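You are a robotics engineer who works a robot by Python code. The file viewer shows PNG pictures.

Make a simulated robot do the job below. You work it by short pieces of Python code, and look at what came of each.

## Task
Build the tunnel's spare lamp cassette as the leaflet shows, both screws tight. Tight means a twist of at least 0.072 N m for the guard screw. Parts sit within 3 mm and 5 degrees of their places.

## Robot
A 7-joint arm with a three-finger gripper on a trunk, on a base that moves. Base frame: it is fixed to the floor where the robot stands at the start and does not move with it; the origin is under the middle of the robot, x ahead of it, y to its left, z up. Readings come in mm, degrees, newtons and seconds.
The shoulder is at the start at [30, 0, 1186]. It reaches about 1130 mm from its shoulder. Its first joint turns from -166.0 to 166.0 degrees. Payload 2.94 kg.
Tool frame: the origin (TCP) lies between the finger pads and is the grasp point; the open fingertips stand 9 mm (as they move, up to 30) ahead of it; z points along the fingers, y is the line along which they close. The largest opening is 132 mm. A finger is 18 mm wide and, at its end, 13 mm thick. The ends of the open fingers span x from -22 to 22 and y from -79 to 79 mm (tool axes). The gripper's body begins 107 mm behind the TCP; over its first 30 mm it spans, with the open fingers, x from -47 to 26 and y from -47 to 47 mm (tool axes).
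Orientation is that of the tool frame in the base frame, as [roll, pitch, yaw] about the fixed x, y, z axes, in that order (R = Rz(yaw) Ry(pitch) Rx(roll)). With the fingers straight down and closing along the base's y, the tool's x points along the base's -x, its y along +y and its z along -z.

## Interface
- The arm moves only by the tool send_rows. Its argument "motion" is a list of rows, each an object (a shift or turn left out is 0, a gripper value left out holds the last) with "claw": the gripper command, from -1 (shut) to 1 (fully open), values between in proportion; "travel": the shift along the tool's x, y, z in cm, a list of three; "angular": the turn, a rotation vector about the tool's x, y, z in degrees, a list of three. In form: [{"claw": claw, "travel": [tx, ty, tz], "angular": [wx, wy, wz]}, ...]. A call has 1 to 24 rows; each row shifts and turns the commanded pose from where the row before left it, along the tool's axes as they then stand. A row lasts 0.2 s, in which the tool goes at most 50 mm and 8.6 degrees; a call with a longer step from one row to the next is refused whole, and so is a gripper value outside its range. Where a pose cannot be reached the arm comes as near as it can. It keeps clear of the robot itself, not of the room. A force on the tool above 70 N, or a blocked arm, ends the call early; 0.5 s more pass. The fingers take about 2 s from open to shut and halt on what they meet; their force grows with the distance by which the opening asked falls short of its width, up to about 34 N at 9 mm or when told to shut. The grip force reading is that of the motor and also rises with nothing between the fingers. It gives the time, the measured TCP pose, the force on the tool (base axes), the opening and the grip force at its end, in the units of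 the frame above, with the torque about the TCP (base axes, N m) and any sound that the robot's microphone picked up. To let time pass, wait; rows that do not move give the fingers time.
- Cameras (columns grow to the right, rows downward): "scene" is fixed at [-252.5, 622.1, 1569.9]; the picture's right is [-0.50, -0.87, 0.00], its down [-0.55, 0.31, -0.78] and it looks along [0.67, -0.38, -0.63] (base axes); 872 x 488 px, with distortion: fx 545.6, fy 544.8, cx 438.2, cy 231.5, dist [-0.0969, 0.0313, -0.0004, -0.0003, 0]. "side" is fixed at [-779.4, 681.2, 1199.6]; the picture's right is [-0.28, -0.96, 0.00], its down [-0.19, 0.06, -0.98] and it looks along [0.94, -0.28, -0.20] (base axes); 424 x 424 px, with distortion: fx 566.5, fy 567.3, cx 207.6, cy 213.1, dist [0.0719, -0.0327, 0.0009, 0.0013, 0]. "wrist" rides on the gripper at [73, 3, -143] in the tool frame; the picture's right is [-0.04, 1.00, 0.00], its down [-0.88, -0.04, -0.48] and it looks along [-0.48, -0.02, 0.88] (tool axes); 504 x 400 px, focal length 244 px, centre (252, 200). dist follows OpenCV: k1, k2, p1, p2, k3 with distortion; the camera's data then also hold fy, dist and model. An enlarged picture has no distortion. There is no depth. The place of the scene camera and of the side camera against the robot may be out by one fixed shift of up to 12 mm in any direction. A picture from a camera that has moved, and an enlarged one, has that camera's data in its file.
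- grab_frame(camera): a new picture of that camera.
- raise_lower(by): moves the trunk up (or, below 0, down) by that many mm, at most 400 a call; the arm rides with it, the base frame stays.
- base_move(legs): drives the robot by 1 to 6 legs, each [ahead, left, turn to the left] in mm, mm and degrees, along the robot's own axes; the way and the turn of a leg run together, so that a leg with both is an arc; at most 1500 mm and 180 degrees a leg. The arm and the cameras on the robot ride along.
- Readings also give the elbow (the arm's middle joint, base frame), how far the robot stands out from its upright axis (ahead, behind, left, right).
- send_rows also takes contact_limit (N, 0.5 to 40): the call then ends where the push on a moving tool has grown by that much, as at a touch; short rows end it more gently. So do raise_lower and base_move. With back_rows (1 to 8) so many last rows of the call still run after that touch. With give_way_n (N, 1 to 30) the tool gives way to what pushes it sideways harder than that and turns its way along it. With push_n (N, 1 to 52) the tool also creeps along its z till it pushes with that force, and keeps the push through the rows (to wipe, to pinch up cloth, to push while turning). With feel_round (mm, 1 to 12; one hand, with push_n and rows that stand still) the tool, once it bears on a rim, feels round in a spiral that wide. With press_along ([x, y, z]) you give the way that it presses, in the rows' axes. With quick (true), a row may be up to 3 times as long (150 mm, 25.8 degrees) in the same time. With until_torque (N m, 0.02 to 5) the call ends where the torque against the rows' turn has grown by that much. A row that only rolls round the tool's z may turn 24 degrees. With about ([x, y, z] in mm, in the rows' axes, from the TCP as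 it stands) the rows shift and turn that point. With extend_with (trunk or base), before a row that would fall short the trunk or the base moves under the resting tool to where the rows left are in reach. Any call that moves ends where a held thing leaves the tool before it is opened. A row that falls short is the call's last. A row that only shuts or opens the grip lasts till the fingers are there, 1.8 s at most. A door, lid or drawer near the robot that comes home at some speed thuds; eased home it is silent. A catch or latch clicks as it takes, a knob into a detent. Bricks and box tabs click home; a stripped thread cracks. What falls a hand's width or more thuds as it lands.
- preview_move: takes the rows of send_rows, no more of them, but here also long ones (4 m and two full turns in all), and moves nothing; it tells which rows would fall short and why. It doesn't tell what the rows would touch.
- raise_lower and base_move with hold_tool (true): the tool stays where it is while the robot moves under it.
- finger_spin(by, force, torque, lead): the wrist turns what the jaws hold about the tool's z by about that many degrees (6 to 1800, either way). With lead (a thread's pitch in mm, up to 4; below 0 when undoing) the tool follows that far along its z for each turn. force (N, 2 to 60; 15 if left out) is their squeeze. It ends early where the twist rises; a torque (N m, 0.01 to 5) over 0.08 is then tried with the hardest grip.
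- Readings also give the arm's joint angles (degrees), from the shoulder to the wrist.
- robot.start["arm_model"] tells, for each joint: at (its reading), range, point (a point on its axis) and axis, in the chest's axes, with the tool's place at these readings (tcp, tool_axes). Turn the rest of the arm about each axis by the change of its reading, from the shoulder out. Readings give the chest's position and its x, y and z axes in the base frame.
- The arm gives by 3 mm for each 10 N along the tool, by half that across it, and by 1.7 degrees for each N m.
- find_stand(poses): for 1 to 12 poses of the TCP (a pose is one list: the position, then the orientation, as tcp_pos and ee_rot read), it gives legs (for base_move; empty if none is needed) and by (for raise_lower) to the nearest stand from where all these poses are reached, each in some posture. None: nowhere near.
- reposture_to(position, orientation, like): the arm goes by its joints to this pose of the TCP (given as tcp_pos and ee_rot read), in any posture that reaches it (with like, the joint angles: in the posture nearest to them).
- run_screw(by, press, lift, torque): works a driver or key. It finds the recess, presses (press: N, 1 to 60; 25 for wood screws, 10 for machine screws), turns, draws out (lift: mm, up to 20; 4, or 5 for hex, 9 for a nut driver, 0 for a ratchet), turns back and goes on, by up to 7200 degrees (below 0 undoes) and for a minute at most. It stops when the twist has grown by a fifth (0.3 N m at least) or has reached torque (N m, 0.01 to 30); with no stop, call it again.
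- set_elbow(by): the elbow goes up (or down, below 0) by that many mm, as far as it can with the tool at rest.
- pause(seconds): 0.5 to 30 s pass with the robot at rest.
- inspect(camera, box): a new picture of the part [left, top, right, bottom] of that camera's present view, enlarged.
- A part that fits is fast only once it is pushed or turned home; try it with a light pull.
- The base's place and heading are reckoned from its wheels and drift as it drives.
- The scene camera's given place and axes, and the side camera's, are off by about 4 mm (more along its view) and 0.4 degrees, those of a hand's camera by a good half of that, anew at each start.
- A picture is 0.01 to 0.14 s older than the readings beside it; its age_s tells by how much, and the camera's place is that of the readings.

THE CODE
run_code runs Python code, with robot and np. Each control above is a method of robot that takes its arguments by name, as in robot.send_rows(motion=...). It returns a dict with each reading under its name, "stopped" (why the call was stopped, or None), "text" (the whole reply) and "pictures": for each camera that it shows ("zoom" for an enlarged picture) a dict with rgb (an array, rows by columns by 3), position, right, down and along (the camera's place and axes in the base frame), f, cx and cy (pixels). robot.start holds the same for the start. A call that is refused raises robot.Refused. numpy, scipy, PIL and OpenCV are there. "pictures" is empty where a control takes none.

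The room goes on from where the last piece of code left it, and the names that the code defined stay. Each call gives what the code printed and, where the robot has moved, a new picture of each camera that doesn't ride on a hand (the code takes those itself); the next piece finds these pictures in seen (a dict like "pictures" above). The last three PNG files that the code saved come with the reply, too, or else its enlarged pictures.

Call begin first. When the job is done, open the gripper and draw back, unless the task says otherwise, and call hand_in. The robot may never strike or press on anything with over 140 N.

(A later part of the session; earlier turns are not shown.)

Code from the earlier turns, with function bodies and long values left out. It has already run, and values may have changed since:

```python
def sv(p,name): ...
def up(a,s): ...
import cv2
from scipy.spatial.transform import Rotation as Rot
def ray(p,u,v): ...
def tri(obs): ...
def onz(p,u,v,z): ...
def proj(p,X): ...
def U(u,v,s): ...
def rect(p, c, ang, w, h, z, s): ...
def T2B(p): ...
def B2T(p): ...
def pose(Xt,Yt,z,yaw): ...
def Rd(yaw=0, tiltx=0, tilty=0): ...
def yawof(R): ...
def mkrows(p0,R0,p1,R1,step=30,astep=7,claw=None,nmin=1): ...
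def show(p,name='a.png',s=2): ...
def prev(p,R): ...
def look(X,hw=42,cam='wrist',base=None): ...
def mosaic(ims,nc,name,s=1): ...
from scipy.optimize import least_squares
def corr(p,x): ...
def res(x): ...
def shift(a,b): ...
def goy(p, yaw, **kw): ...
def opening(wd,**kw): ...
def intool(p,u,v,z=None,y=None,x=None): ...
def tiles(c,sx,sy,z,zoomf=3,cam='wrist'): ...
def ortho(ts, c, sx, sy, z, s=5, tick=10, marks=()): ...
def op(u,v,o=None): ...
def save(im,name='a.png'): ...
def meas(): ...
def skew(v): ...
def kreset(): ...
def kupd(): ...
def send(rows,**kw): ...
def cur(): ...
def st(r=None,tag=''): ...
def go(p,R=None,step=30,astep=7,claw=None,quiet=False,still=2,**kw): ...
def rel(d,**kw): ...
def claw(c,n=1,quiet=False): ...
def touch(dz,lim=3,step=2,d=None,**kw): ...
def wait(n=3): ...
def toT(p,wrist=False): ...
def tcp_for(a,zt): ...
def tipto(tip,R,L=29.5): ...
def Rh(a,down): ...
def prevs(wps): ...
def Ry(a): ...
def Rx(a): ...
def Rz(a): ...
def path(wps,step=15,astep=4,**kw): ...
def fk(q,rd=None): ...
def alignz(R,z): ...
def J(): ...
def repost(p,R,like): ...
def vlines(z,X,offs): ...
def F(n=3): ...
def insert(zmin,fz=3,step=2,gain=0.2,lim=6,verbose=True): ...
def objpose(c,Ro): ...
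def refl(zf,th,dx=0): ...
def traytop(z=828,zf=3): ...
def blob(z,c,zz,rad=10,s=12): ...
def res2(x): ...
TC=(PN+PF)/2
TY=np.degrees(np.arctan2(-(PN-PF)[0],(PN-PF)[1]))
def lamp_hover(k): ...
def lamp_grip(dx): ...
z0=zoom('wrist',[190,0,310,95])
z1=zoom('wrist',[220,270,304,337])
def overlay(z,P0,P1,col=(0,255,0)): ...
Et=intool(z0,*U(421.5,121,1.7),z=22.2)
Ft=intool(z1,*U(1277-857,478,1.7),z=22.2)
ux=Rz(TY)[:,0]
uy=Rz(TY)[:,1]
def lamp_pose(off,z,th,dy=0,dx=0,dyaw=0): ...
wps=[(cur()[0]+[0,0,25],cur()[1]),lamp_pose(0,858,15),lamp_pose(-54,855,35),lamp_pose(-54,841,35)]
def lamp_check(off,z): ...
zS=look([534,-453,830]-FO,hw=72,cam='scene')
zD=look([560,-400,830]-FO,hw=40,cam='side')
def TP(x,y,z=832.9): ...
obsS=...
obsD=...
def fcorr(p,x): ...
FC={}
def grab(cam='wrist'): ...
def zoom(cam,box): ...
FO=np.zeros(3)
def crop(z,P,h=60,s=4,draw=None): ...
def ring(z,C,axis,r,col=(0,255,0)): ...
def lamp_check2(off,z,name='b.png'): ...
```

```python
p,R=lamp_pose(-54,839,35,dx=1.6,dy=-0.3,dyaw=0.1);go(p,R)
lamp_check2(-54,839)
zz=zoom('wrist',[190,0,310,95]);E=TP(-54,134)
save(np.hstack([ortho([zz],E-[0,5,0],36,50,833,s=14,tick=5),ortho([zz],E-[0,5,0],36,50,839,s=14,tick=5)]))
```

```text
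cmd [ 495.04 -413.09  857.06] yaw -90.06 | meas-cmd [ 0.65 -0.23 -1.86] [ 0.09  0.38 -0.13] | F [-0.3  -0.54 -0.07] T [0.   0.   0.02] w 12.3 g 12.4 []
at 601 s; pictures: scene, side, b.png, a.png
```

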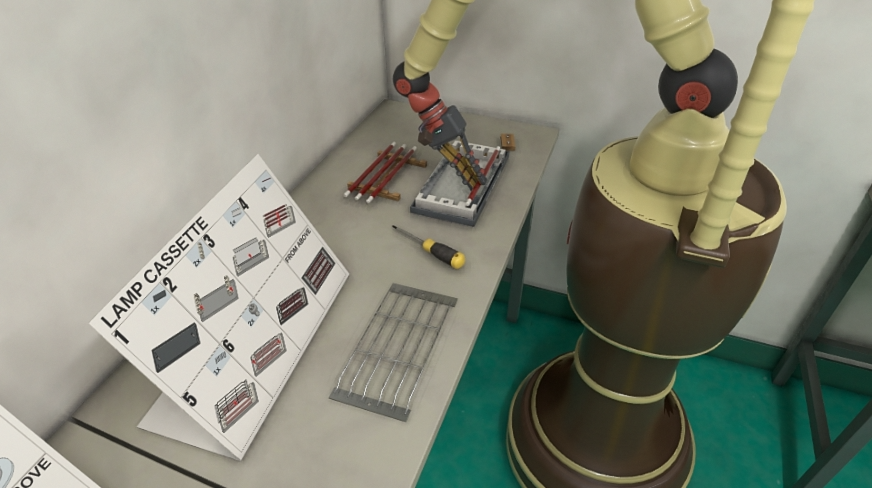

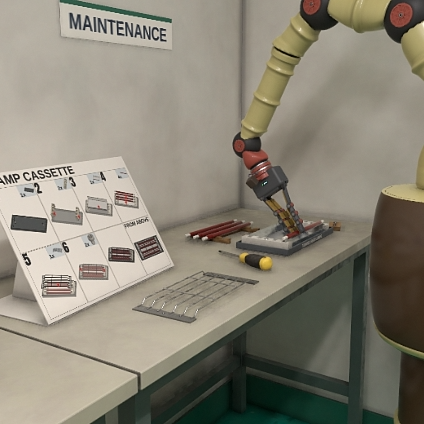

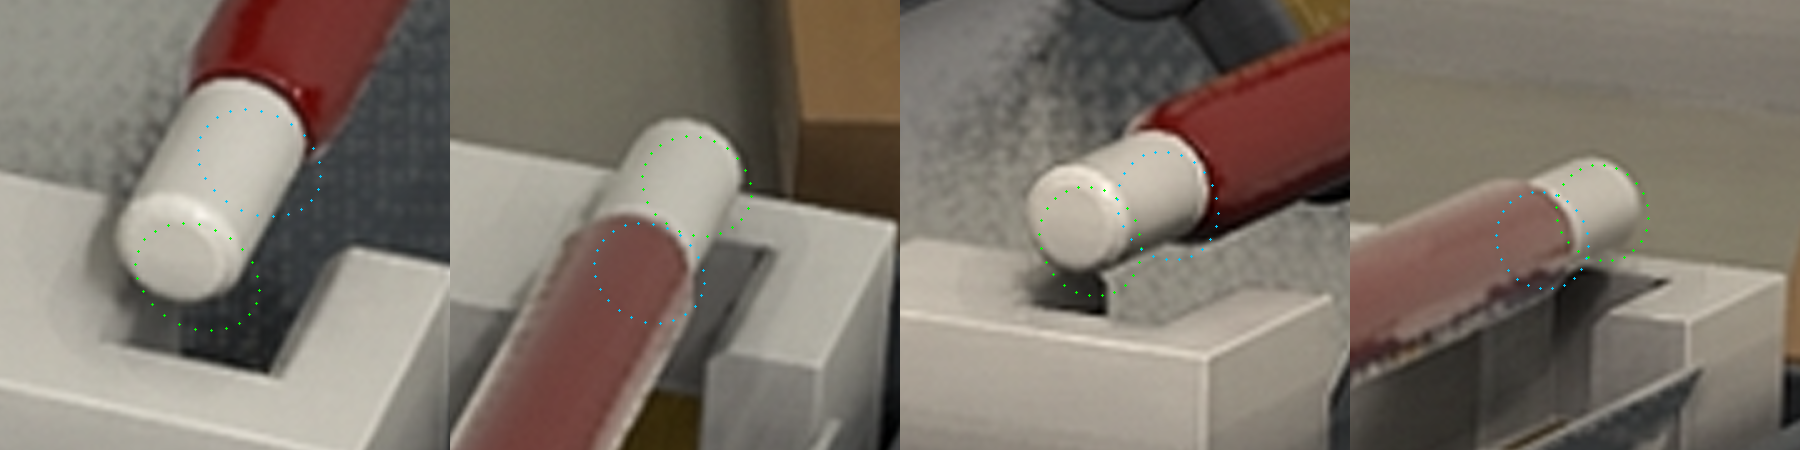

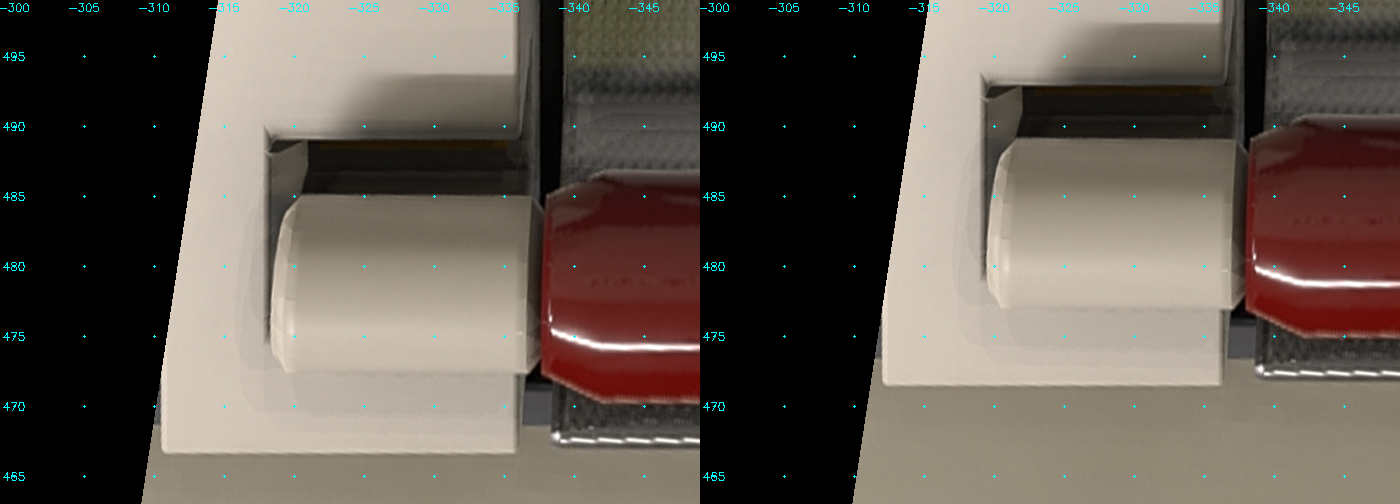

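```python
rel([-0.9,0.9,-2.5],step=1,contact_limit=2)
lamp_check2(-54,837.5)
zz=zoom('wrist',[190,0,310,95]);E=TP(-54,134)
save(np.hstack([ortho([zz],E-[0,5,0],36,50,833,s=14,tick=5),ortho([zz],E-[0,5,0],36,50,837.5,s=14,tick=5)]))
```

```text
cmd [ 493.88 -412.59  854.83] yaw -90.05 | meas-cmd [-1.47 -2.15  1.37] [ 0.08  0.15 -0.04] | F [ 0.21 -0.09 -0.24] T [-0.01 -0.01  0.  ] w 12.3 g 11.6 []
at 603 s; pictures: scene, side, b.png, a.png
```

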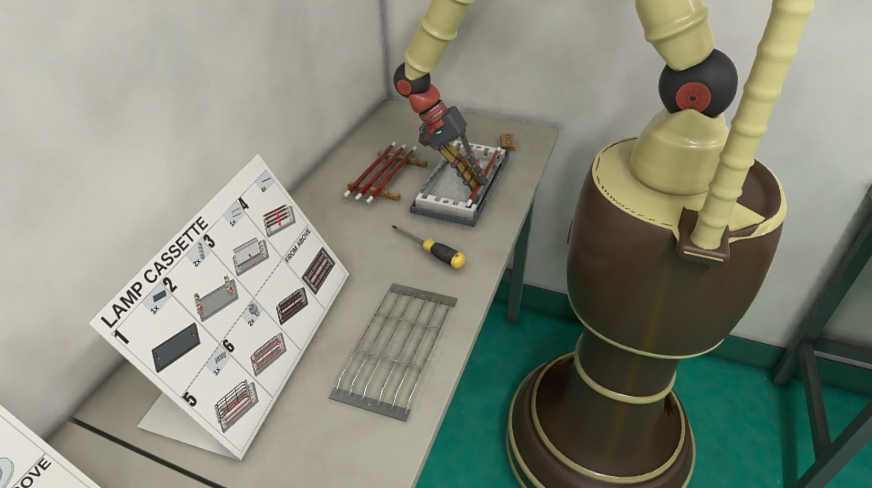

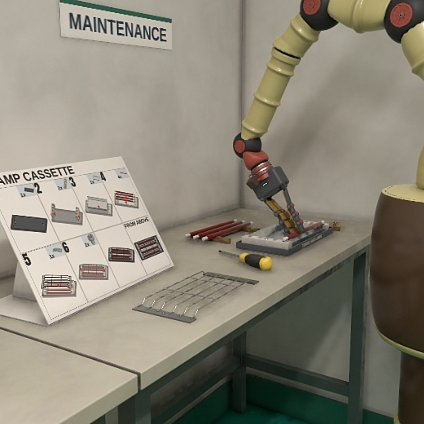

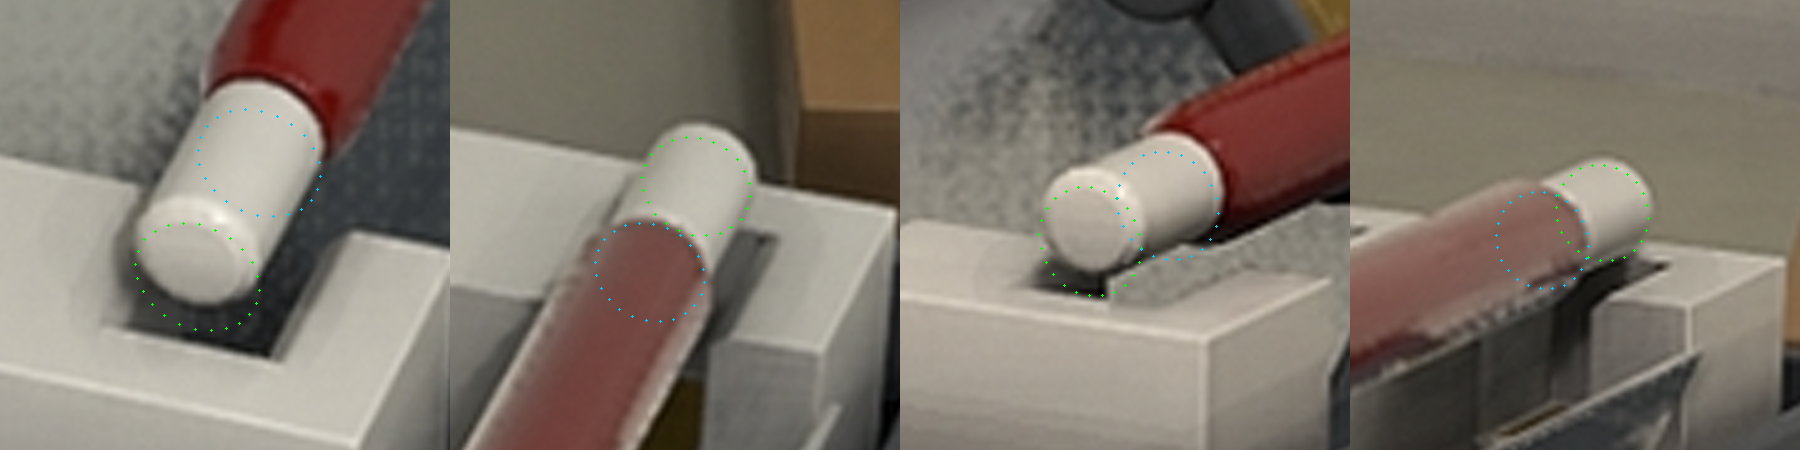

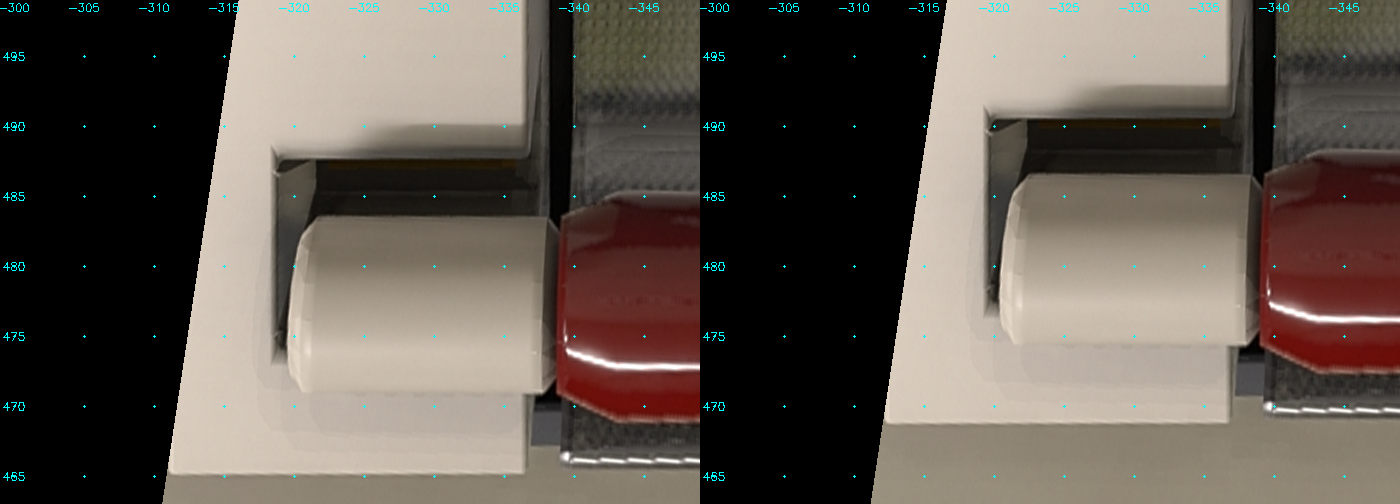

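```python
rel([0,1.4,0],step=1)
touch(6,lim=2.2,step=0.6)
lamp_check2(-54,832.5)
zz=zoom('wrist',[190,0,310,95]);E=TP(-54,134)
save(np.hstack([ortho([zz],E-[0,5,0],36,50,833,s=14,tick=5)]))
```

```text
cmd [ 493.99 -411.38  855.05] yaw -90.04 | meas-cmd [ 0.7  -1.1   1.25] [ 0.08  0.13 -0.04] | F [-0.2  -0.01 -0.1 ] T [-0.01  0.02 -0.02] w 12.3 g 12.0 []
 cmd [ 493.84 -411.4   849.14] yaw -90.05 | meas-cmd [-0.94 -0.11  0.56] [ 0.07  0.11 -0.13] | F [-0.77 -0.14 -0.5 ] T [-0.01 -0.01  0.01] w 12.3 g 12.3 []
at 606 s; pictures: scene, side, b.png, a.png
```

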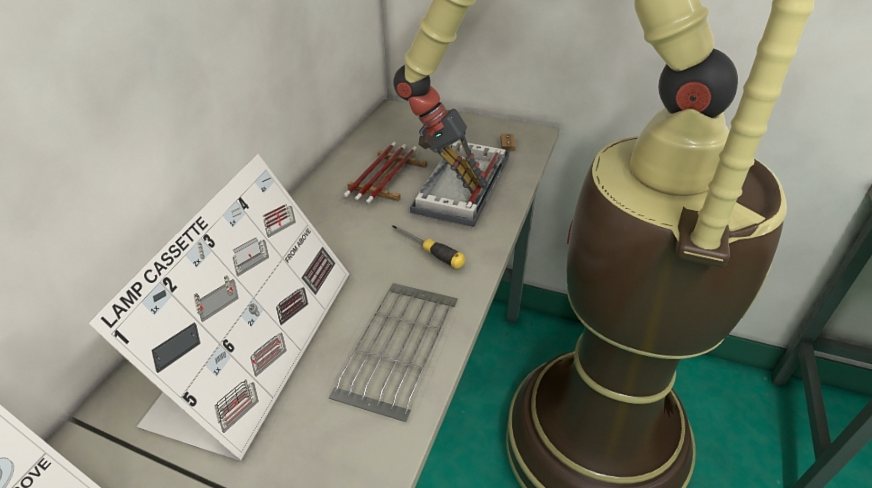

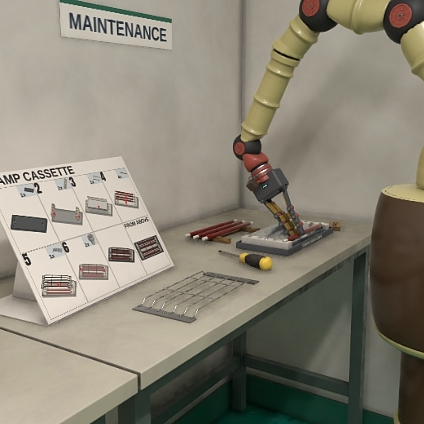

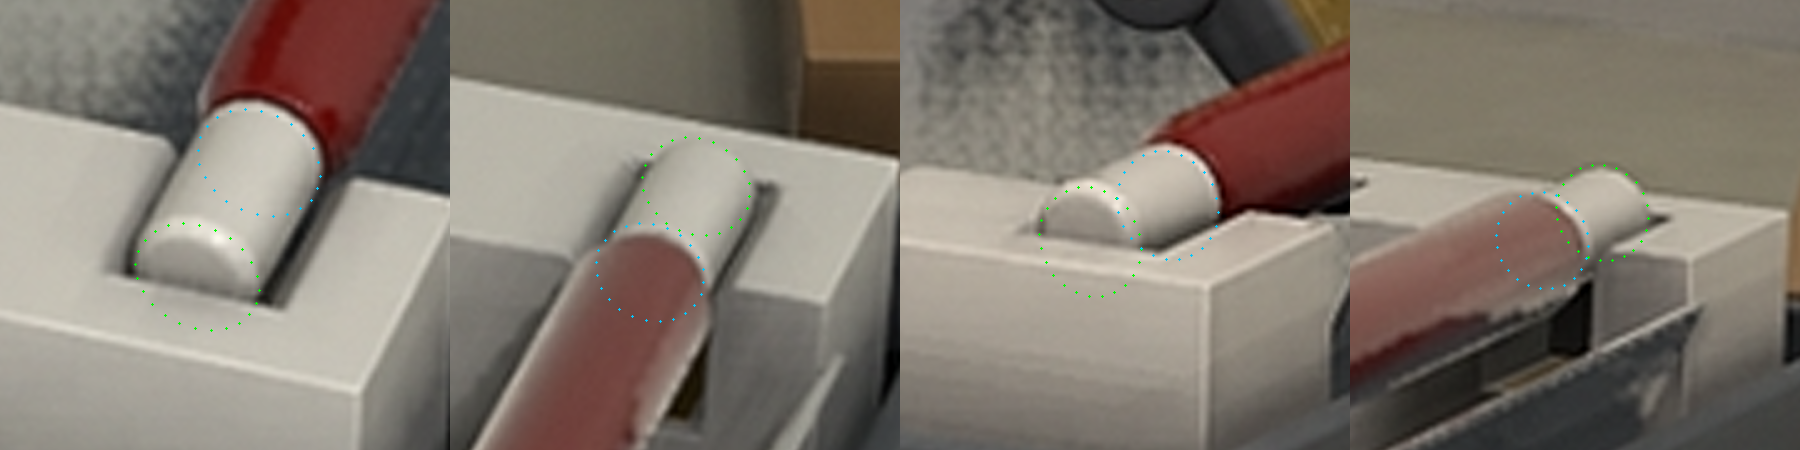

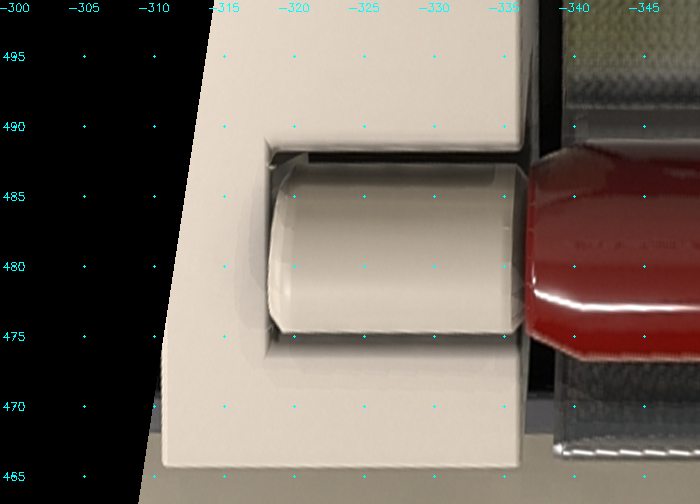

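```python
touch(10.4,lim=2.2,step=0.7);wait(3)
lamp_check2(-54,822.3)
```

```text
cmd [ 493.88 -411.42  838.84] yaw -90.07 | meas-cmd [ 0.17 -0.13  0.66] [-0.12 -0.35 -0.12] | F [0.91 0.15 0.3 ] T [0.04 0.02 0.01] w 12.3 g 11.6 []
 cmd [ 493.9  -411.45  838.92] yaw -90.09 | meas-cmd [ 0.08 -0.18  0.58] [-0.11 -0.33 -0.11] | F [ 0.09  0.37 -0.1 ] T [ 0.04 -0.01  0.01] w 12.3 g 12.3 []
at 610 s; pictures: scene, side, b.png
```

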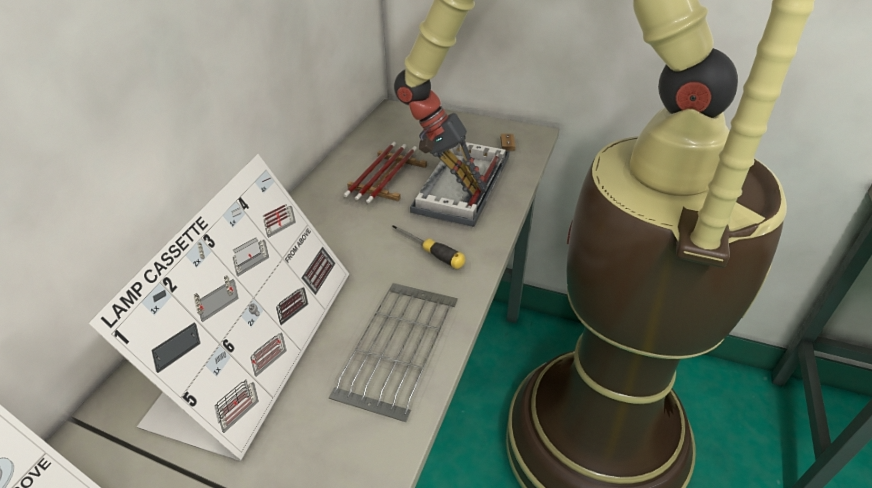

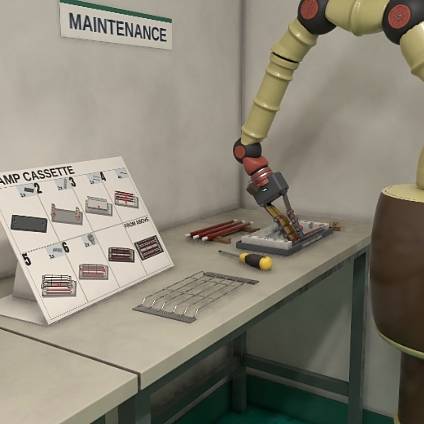

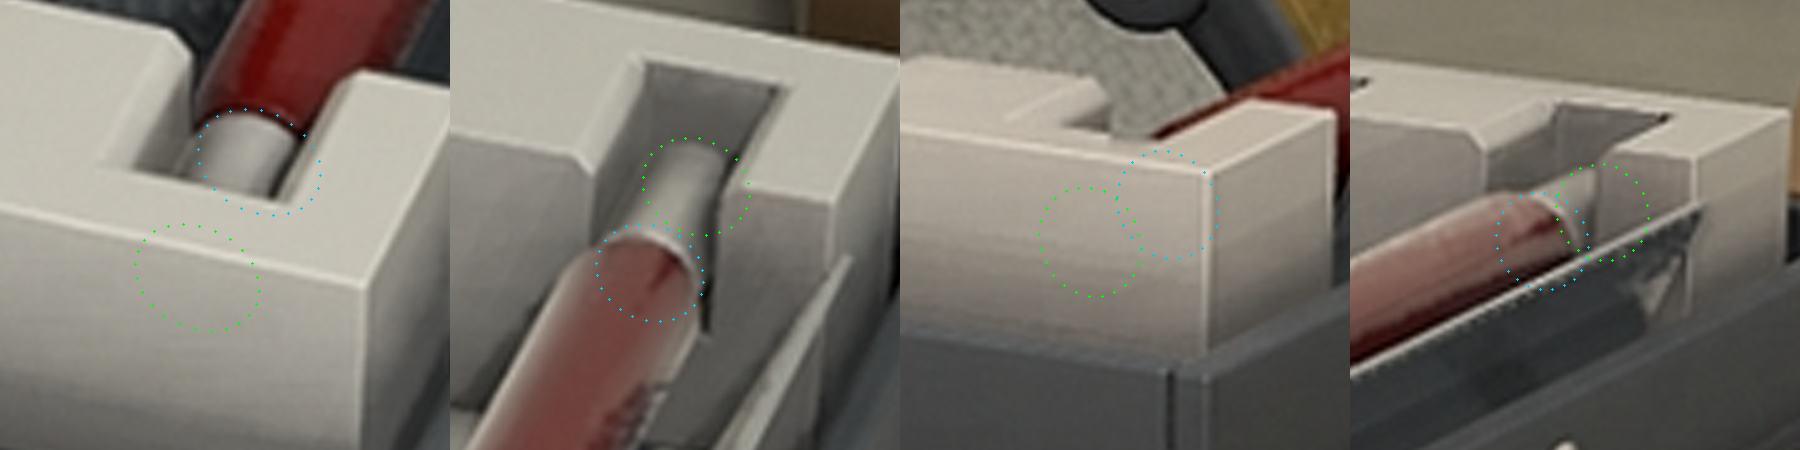

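```python
def lamp_release():
    send([{'claw':16/66-1},{},{}]);st()
    p,R=cur();go(p-R[:,2]*18,R,step=3,contact_limit=3)
    rel([0,0,30],quiet=True)
lamp_release()
go([600,-390,900],Rd(-92),quiet=True)
save(lamp_hover(1));st()
show(look(TP(0,0),hw=72,cam='scene'),'b.png',1.5)
```

```text
cmd [ 493.95 -411.48  838.97] yaw -90.10 | meas-cmd [ 0.32 -0.26  0.33] [-0.1 -0.3 -0.1] | F [0.37 0.19 0.86] T [ 0.01 -0.03 -0.03] w 15.7 g 0.0 []
 cmd [ 504.04 -411.46  853.76] yaw -90.12 | meas-cmd [-1.59  0.29  0.34] [-0.09 -0.28 -0.09] | F [0.07 0.23 0.12] T [ 0.03  0.01 -0.02] w 16.0 g 0.0 []
 cmd [ 708.61 -375.2   857.99] yaw -92.42 | meas-cmd [ 0.01  0.17 -0.99] [-0.08  0.07 -0.18] | F [ 0.07  0.33 -0.15] T [-0.02  0.01 -0.01] w 18.0 g 0.0 []
at 619 s; pictures: scene, side, a.png, b.png
```

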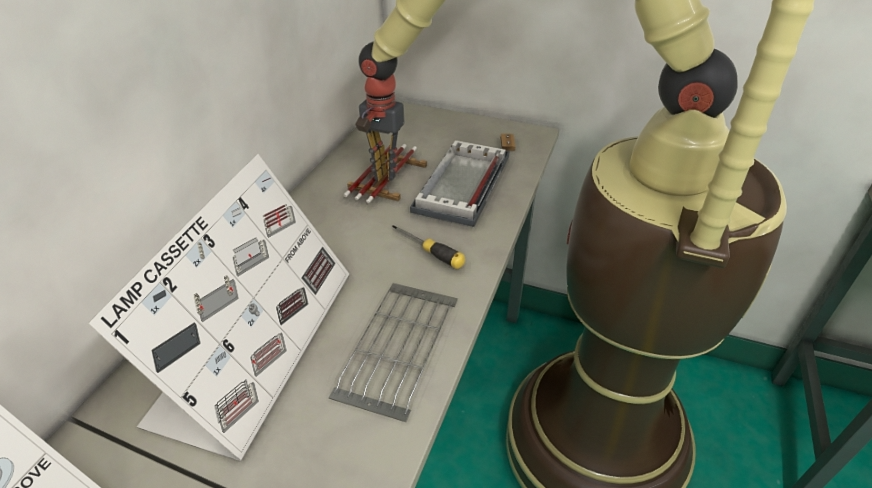

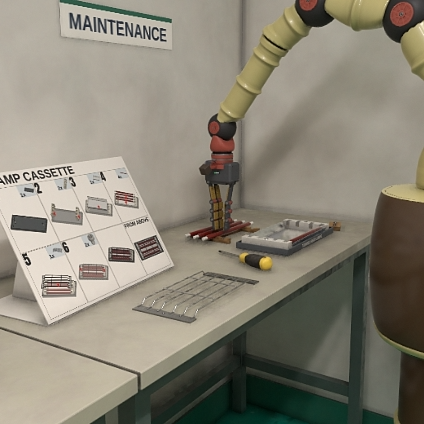

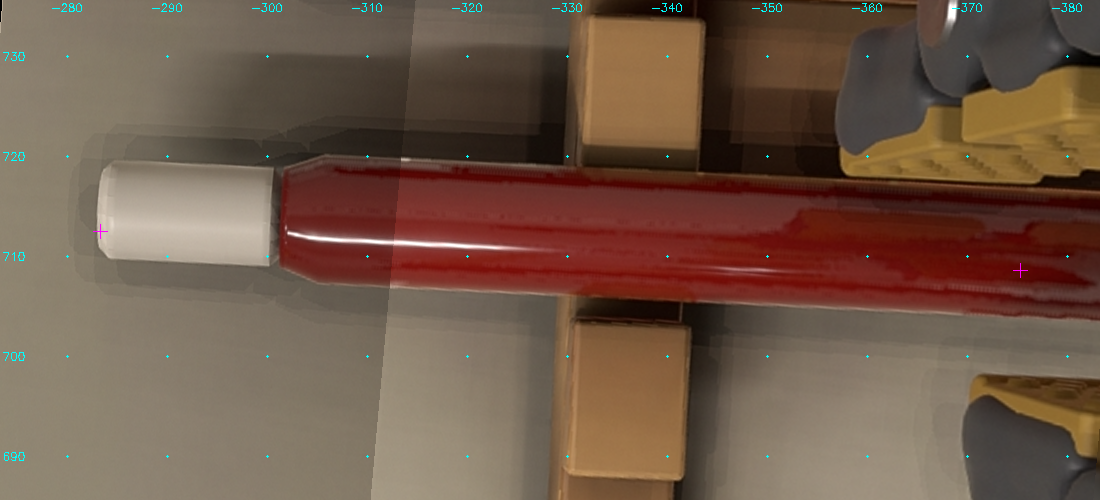

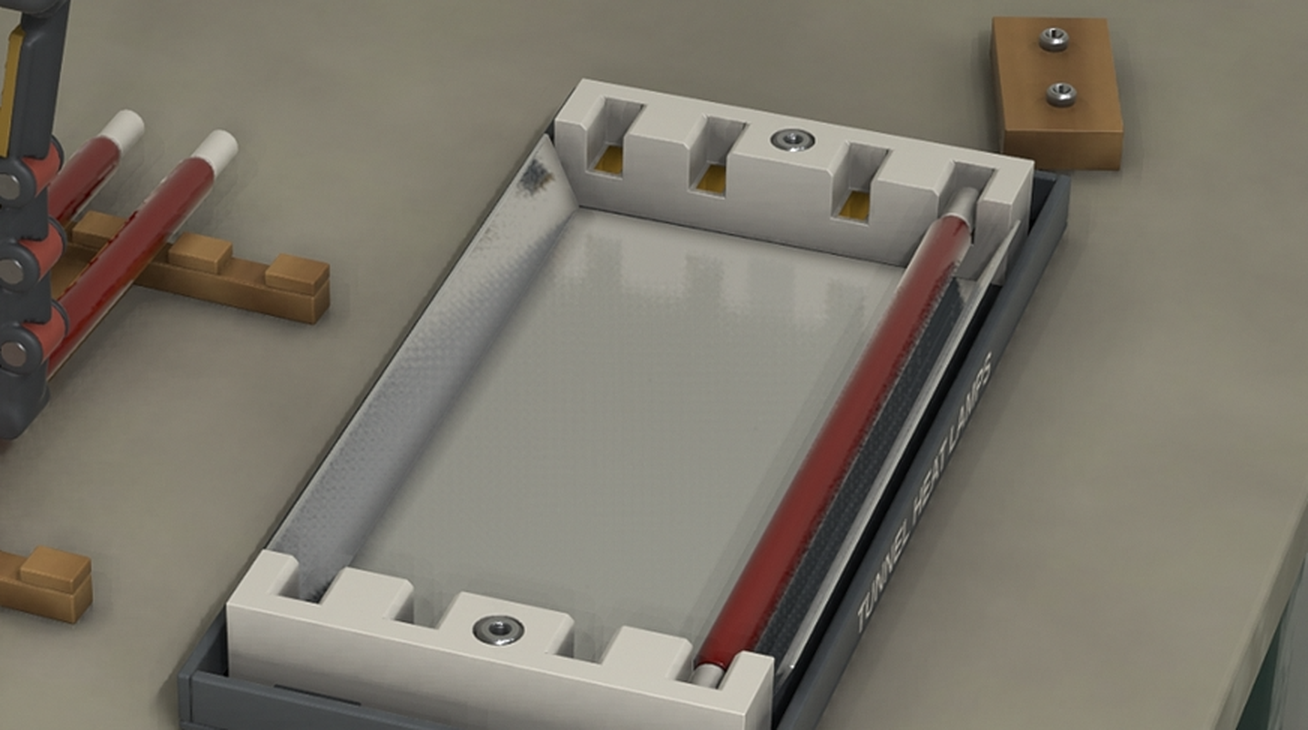

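```python
lamp_grip(1.8)
rel([0,0,12],step=3,quiet=True)
z0=zoom('wrist',[190,0,310,95]);show(z0,'c.png',1.7)
az=-12.9;ca=np.array([np.cos(np.radians(az)),np.sin(np.radians(az)),0]);ax0=np.array([78.6,-334.4,0])
wps=[(cur()[0]+[0,0,30],cur()[1]),(ax0+ca*510+[0,0,885],Rd(-90+az)),(ax0+ca*510+[0,0,880],Rd(-90+az)@Rx(-35))]
prevs(wps+[lamp_pose(54,855,-35),lamp_pose(54,822,-35)])
path(wps,step=15,astep=4);print(J())
```

```text
cmd [ 710.32 -375.09  838.13] yaw -92.43 | meas-cmd [-0.4   0.53  0.57] [-0.08  0.07 -0.17] | F [-0.04  0.07 -0.28] T [-0.    0.03  0.  ] w 18.0 g 0.0 []
 cmd [ 710.32 -375.05  838.29] yaw -92.43 | meas-cmd [-0.09  0.23  0.71] [-0.09 -0.2  -0.07] | F [0.01 0.1  0.2 ] T [-0.04  0.   -0.06] w 12.2 g 12.0 []
 cmd [ 710.21 -375.02  841.33] yaw -92.44 | meas-cmd [-0.32  0.1   0.07] [ 0.01 -0.09 -0.06] | F [ 0.16 -0.12 -0.14] T [0.03 0.   0.  ] w 12.2 g 12.2 []
every row is in reach
 cmd [ 575.93 -447.91  880.39] yaw -102.87 | meas-cmd [0.32 0.54 0.51] [0.13 0.2  0.17] | F [-0.55  0.29 -0.31] T [0.   0.04 0.03] w 12.2 g 11.8 []
[ 12.3   3.8  57.  107.4   0.  -23.1  90.2]
at 631 s; pictures: scene, side, c.png
```

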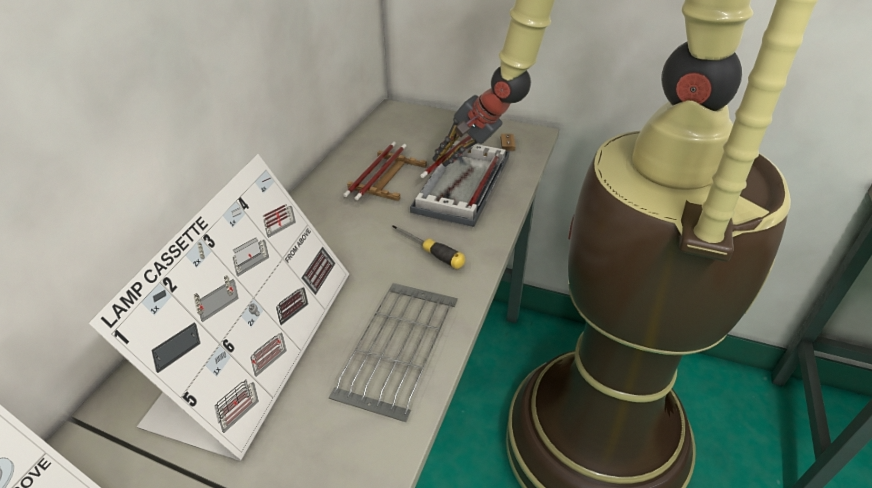

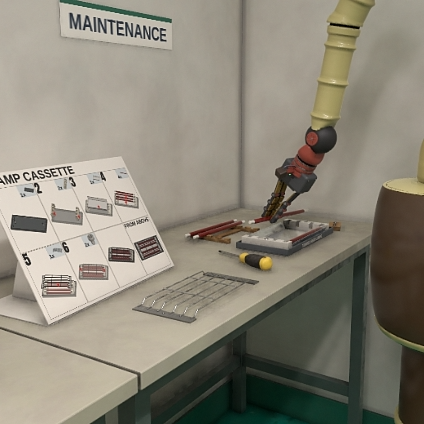

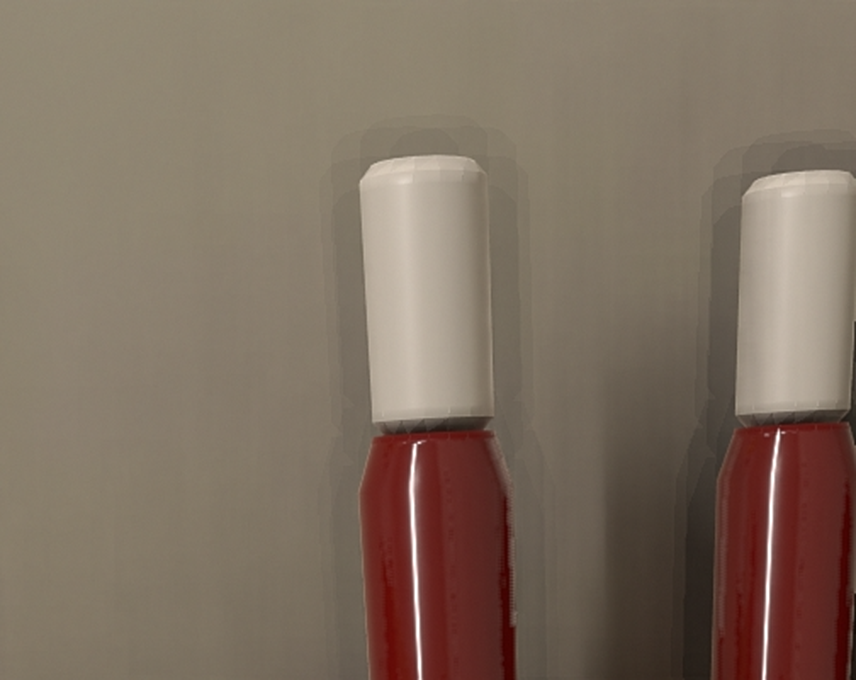

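```python
Et=intool(z0,*U(422,161,1.7),z=22.2);print(Et)
path([lamp_pose(54,855,-35),lamp_pose(54,840.5,-35)],step=10,astep=3);print(J())
def lamp_check3(off,z):
    lamp_check2(off,z)
    zz=zoom('wrist',[190,0,310,95]);E=TP(off,134)
    save(np.hstack([ortho([zz],E-[0,5,0],36,50,833,s=14,tick=5),ortho([zz],E-[0,5,0],36,50,z,s=14,tick=5)]))
lamp_check3(54,840.5)
```

```text
[91.36  0.23 22.2 ]
 cmd [ 575.44 -410.25  858.43] yaw -90.22 | meas-cmd [-1.03  0.97 -0.43] [-0.01  0.17 -0.19] | F [-0.23 -0.48 -0.34] T [ 0.01  0.01 -0.01] w 12.2 g 12.4 []
[ 11.7   4.8  57.6 107.6 -15.8 -25.3  94.8]
at 634 s; pictures: scene, side, b.png, a.png
```

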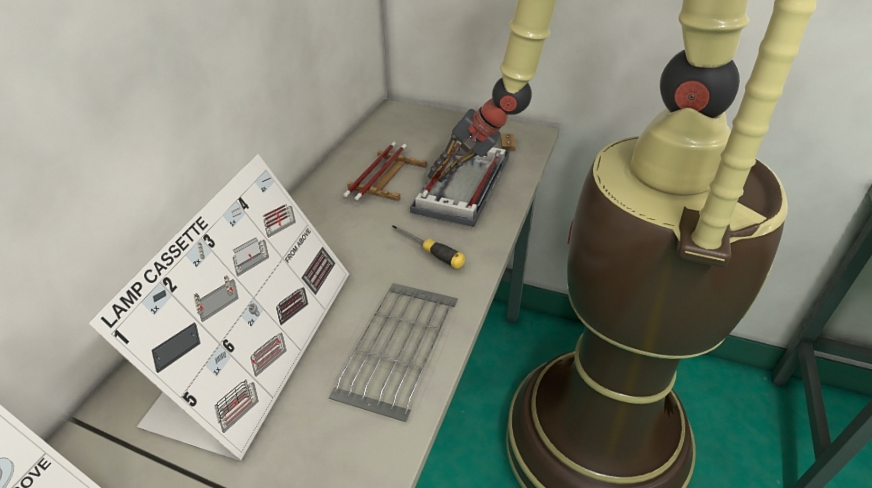

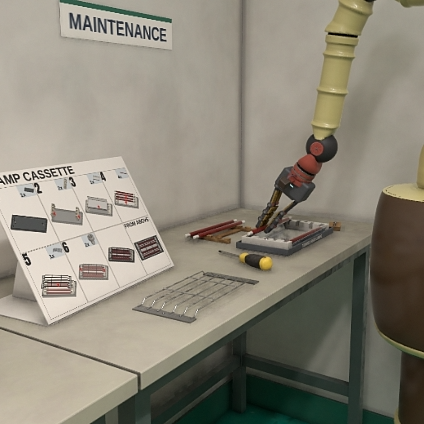

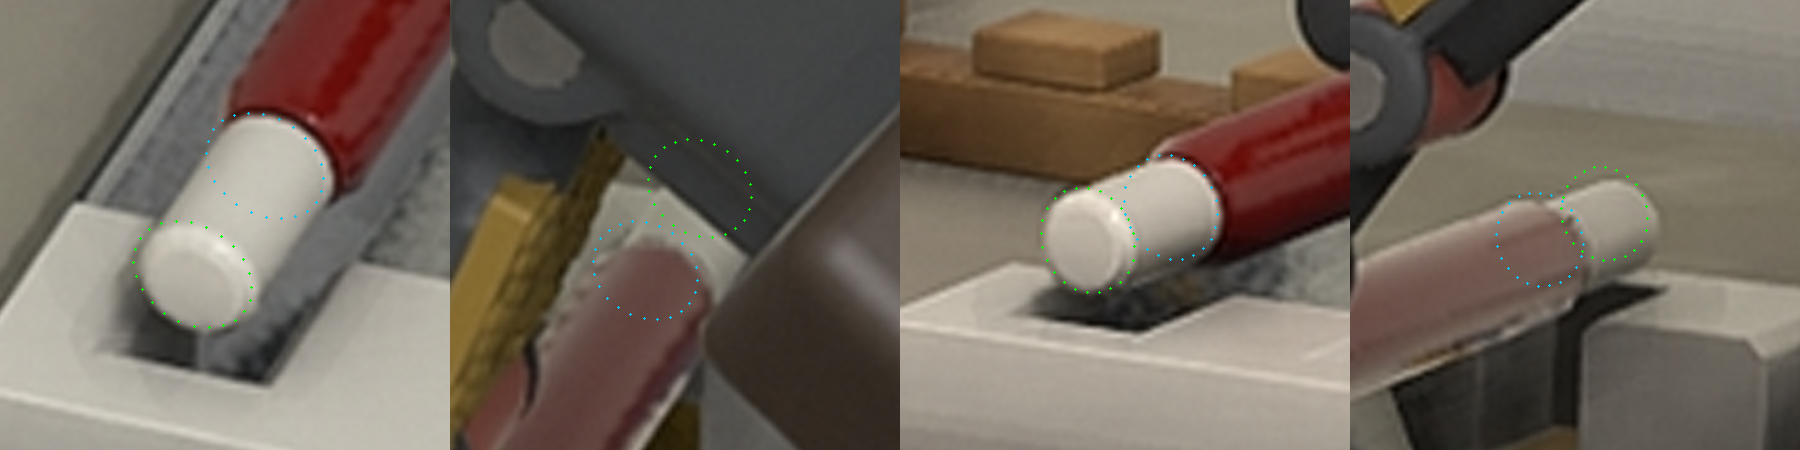

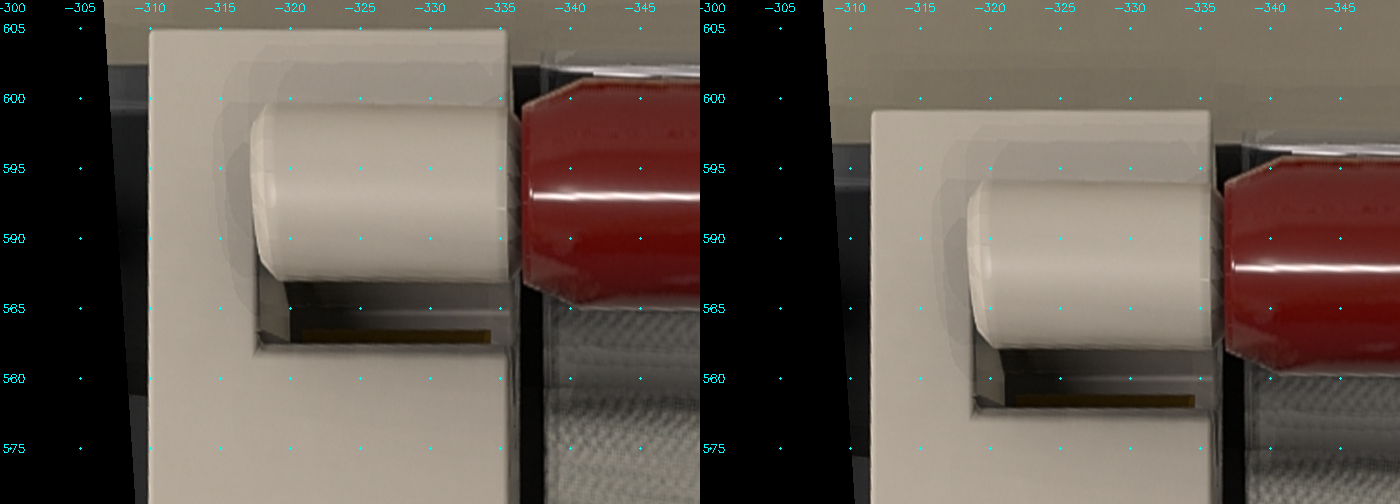

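```python
def lamp_adj(dx=0,dy=0,dz=0,dyaw=0,dp=0):
    p,R=cur();E=p+R@Et;R2=Rz(dyaw)@Rx(dp)@R
    return go(E+[dx,dy,dz]-R2@Et,R2,step=1,contact_limit=2.5)
lamp_adj(dx=0.2,dyaw=0.25,dp=-0.2,dz=-1.5)
lamp_check3(54,839)
```

```text
cmd [ 576.01 -410.06  857.19] yaw -89.82 | meas-cmd [-0.2   1.05 -0.29] [-0.1  -0.47  0.06] | F [ 0.51  0.03 -0.73] T [-0.01  0.02 -0.03] w 12.2 g 12.0 []
at 635 s; pictures: scene, side, b.png, a.png
```

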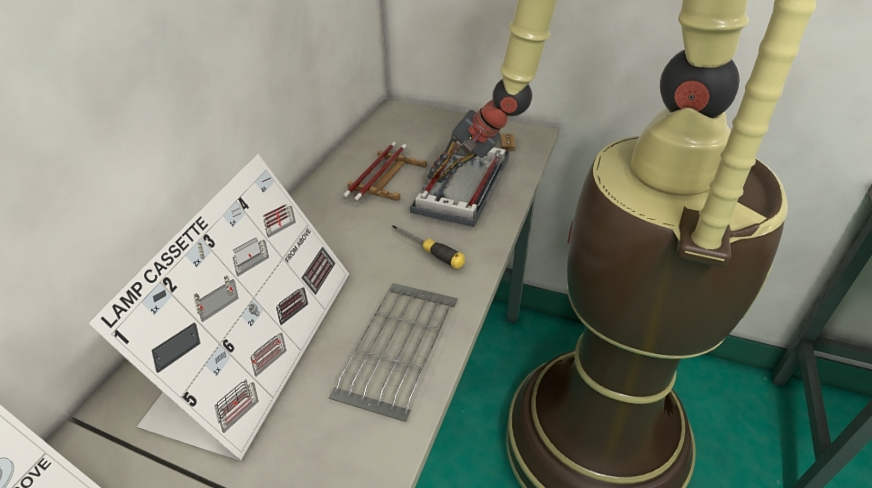

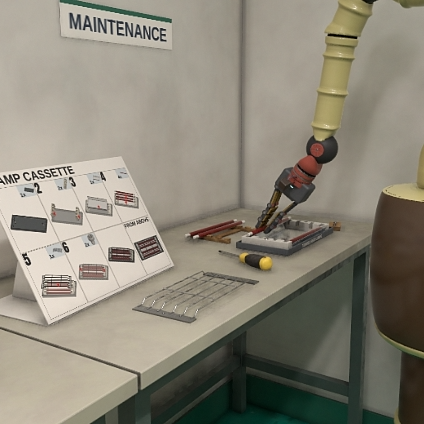

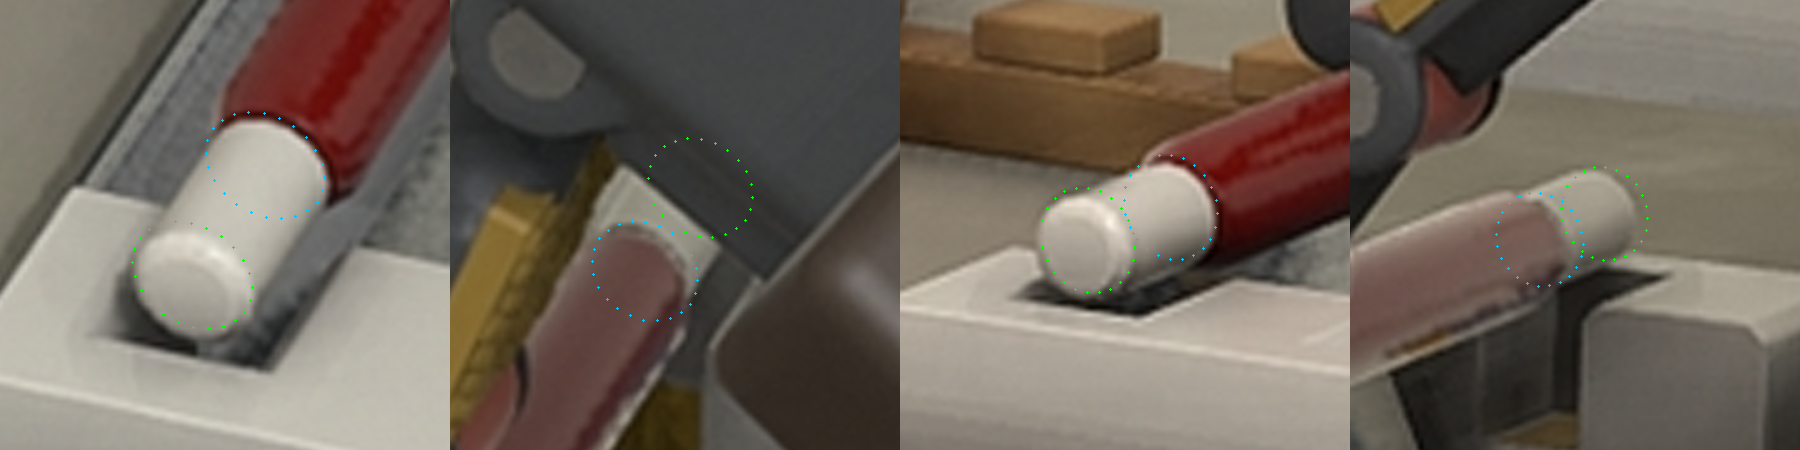

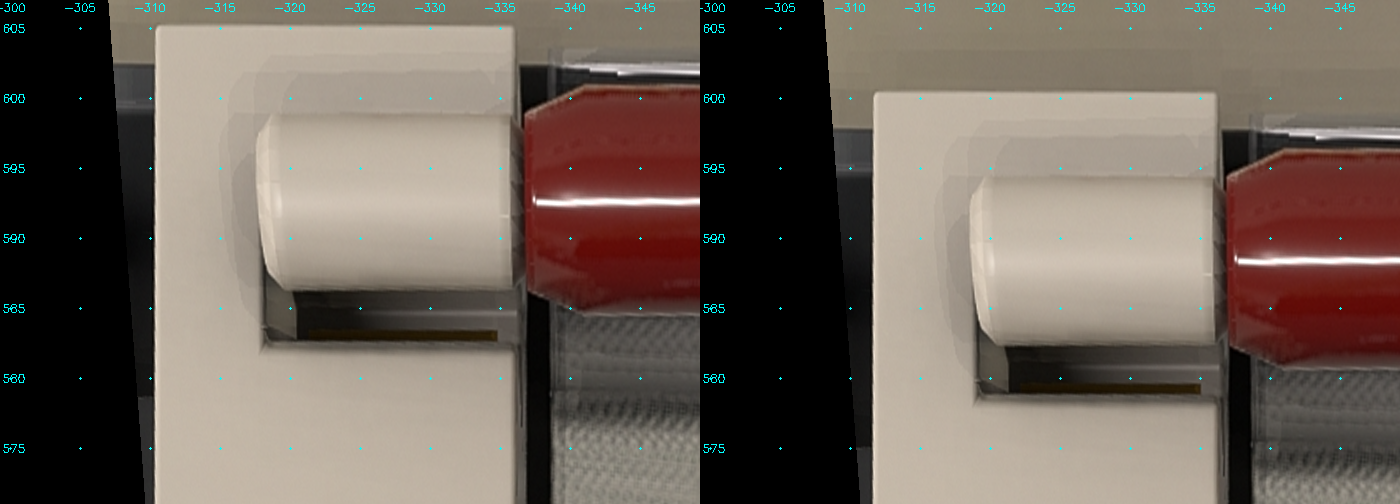

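```python
rel([-0.4,0,-0.5],quiet=True)
touch(6,lim=2.2,step=0.6)
lamp_check3(54,832.5)
```

```text
cmd [ 575.54 -410.09  850.75] yaw -89.80 | meas-cmd [-0.08 -0.72  0.35] [ 0.01 -0.4   0.05] | F [-0.01  0.14 -1.2 ] T [ 0.04 -0.01  0.  ] w 12.2 g 11.8 []
at 638 s; pictures: scene, side, b.png, a.png
```

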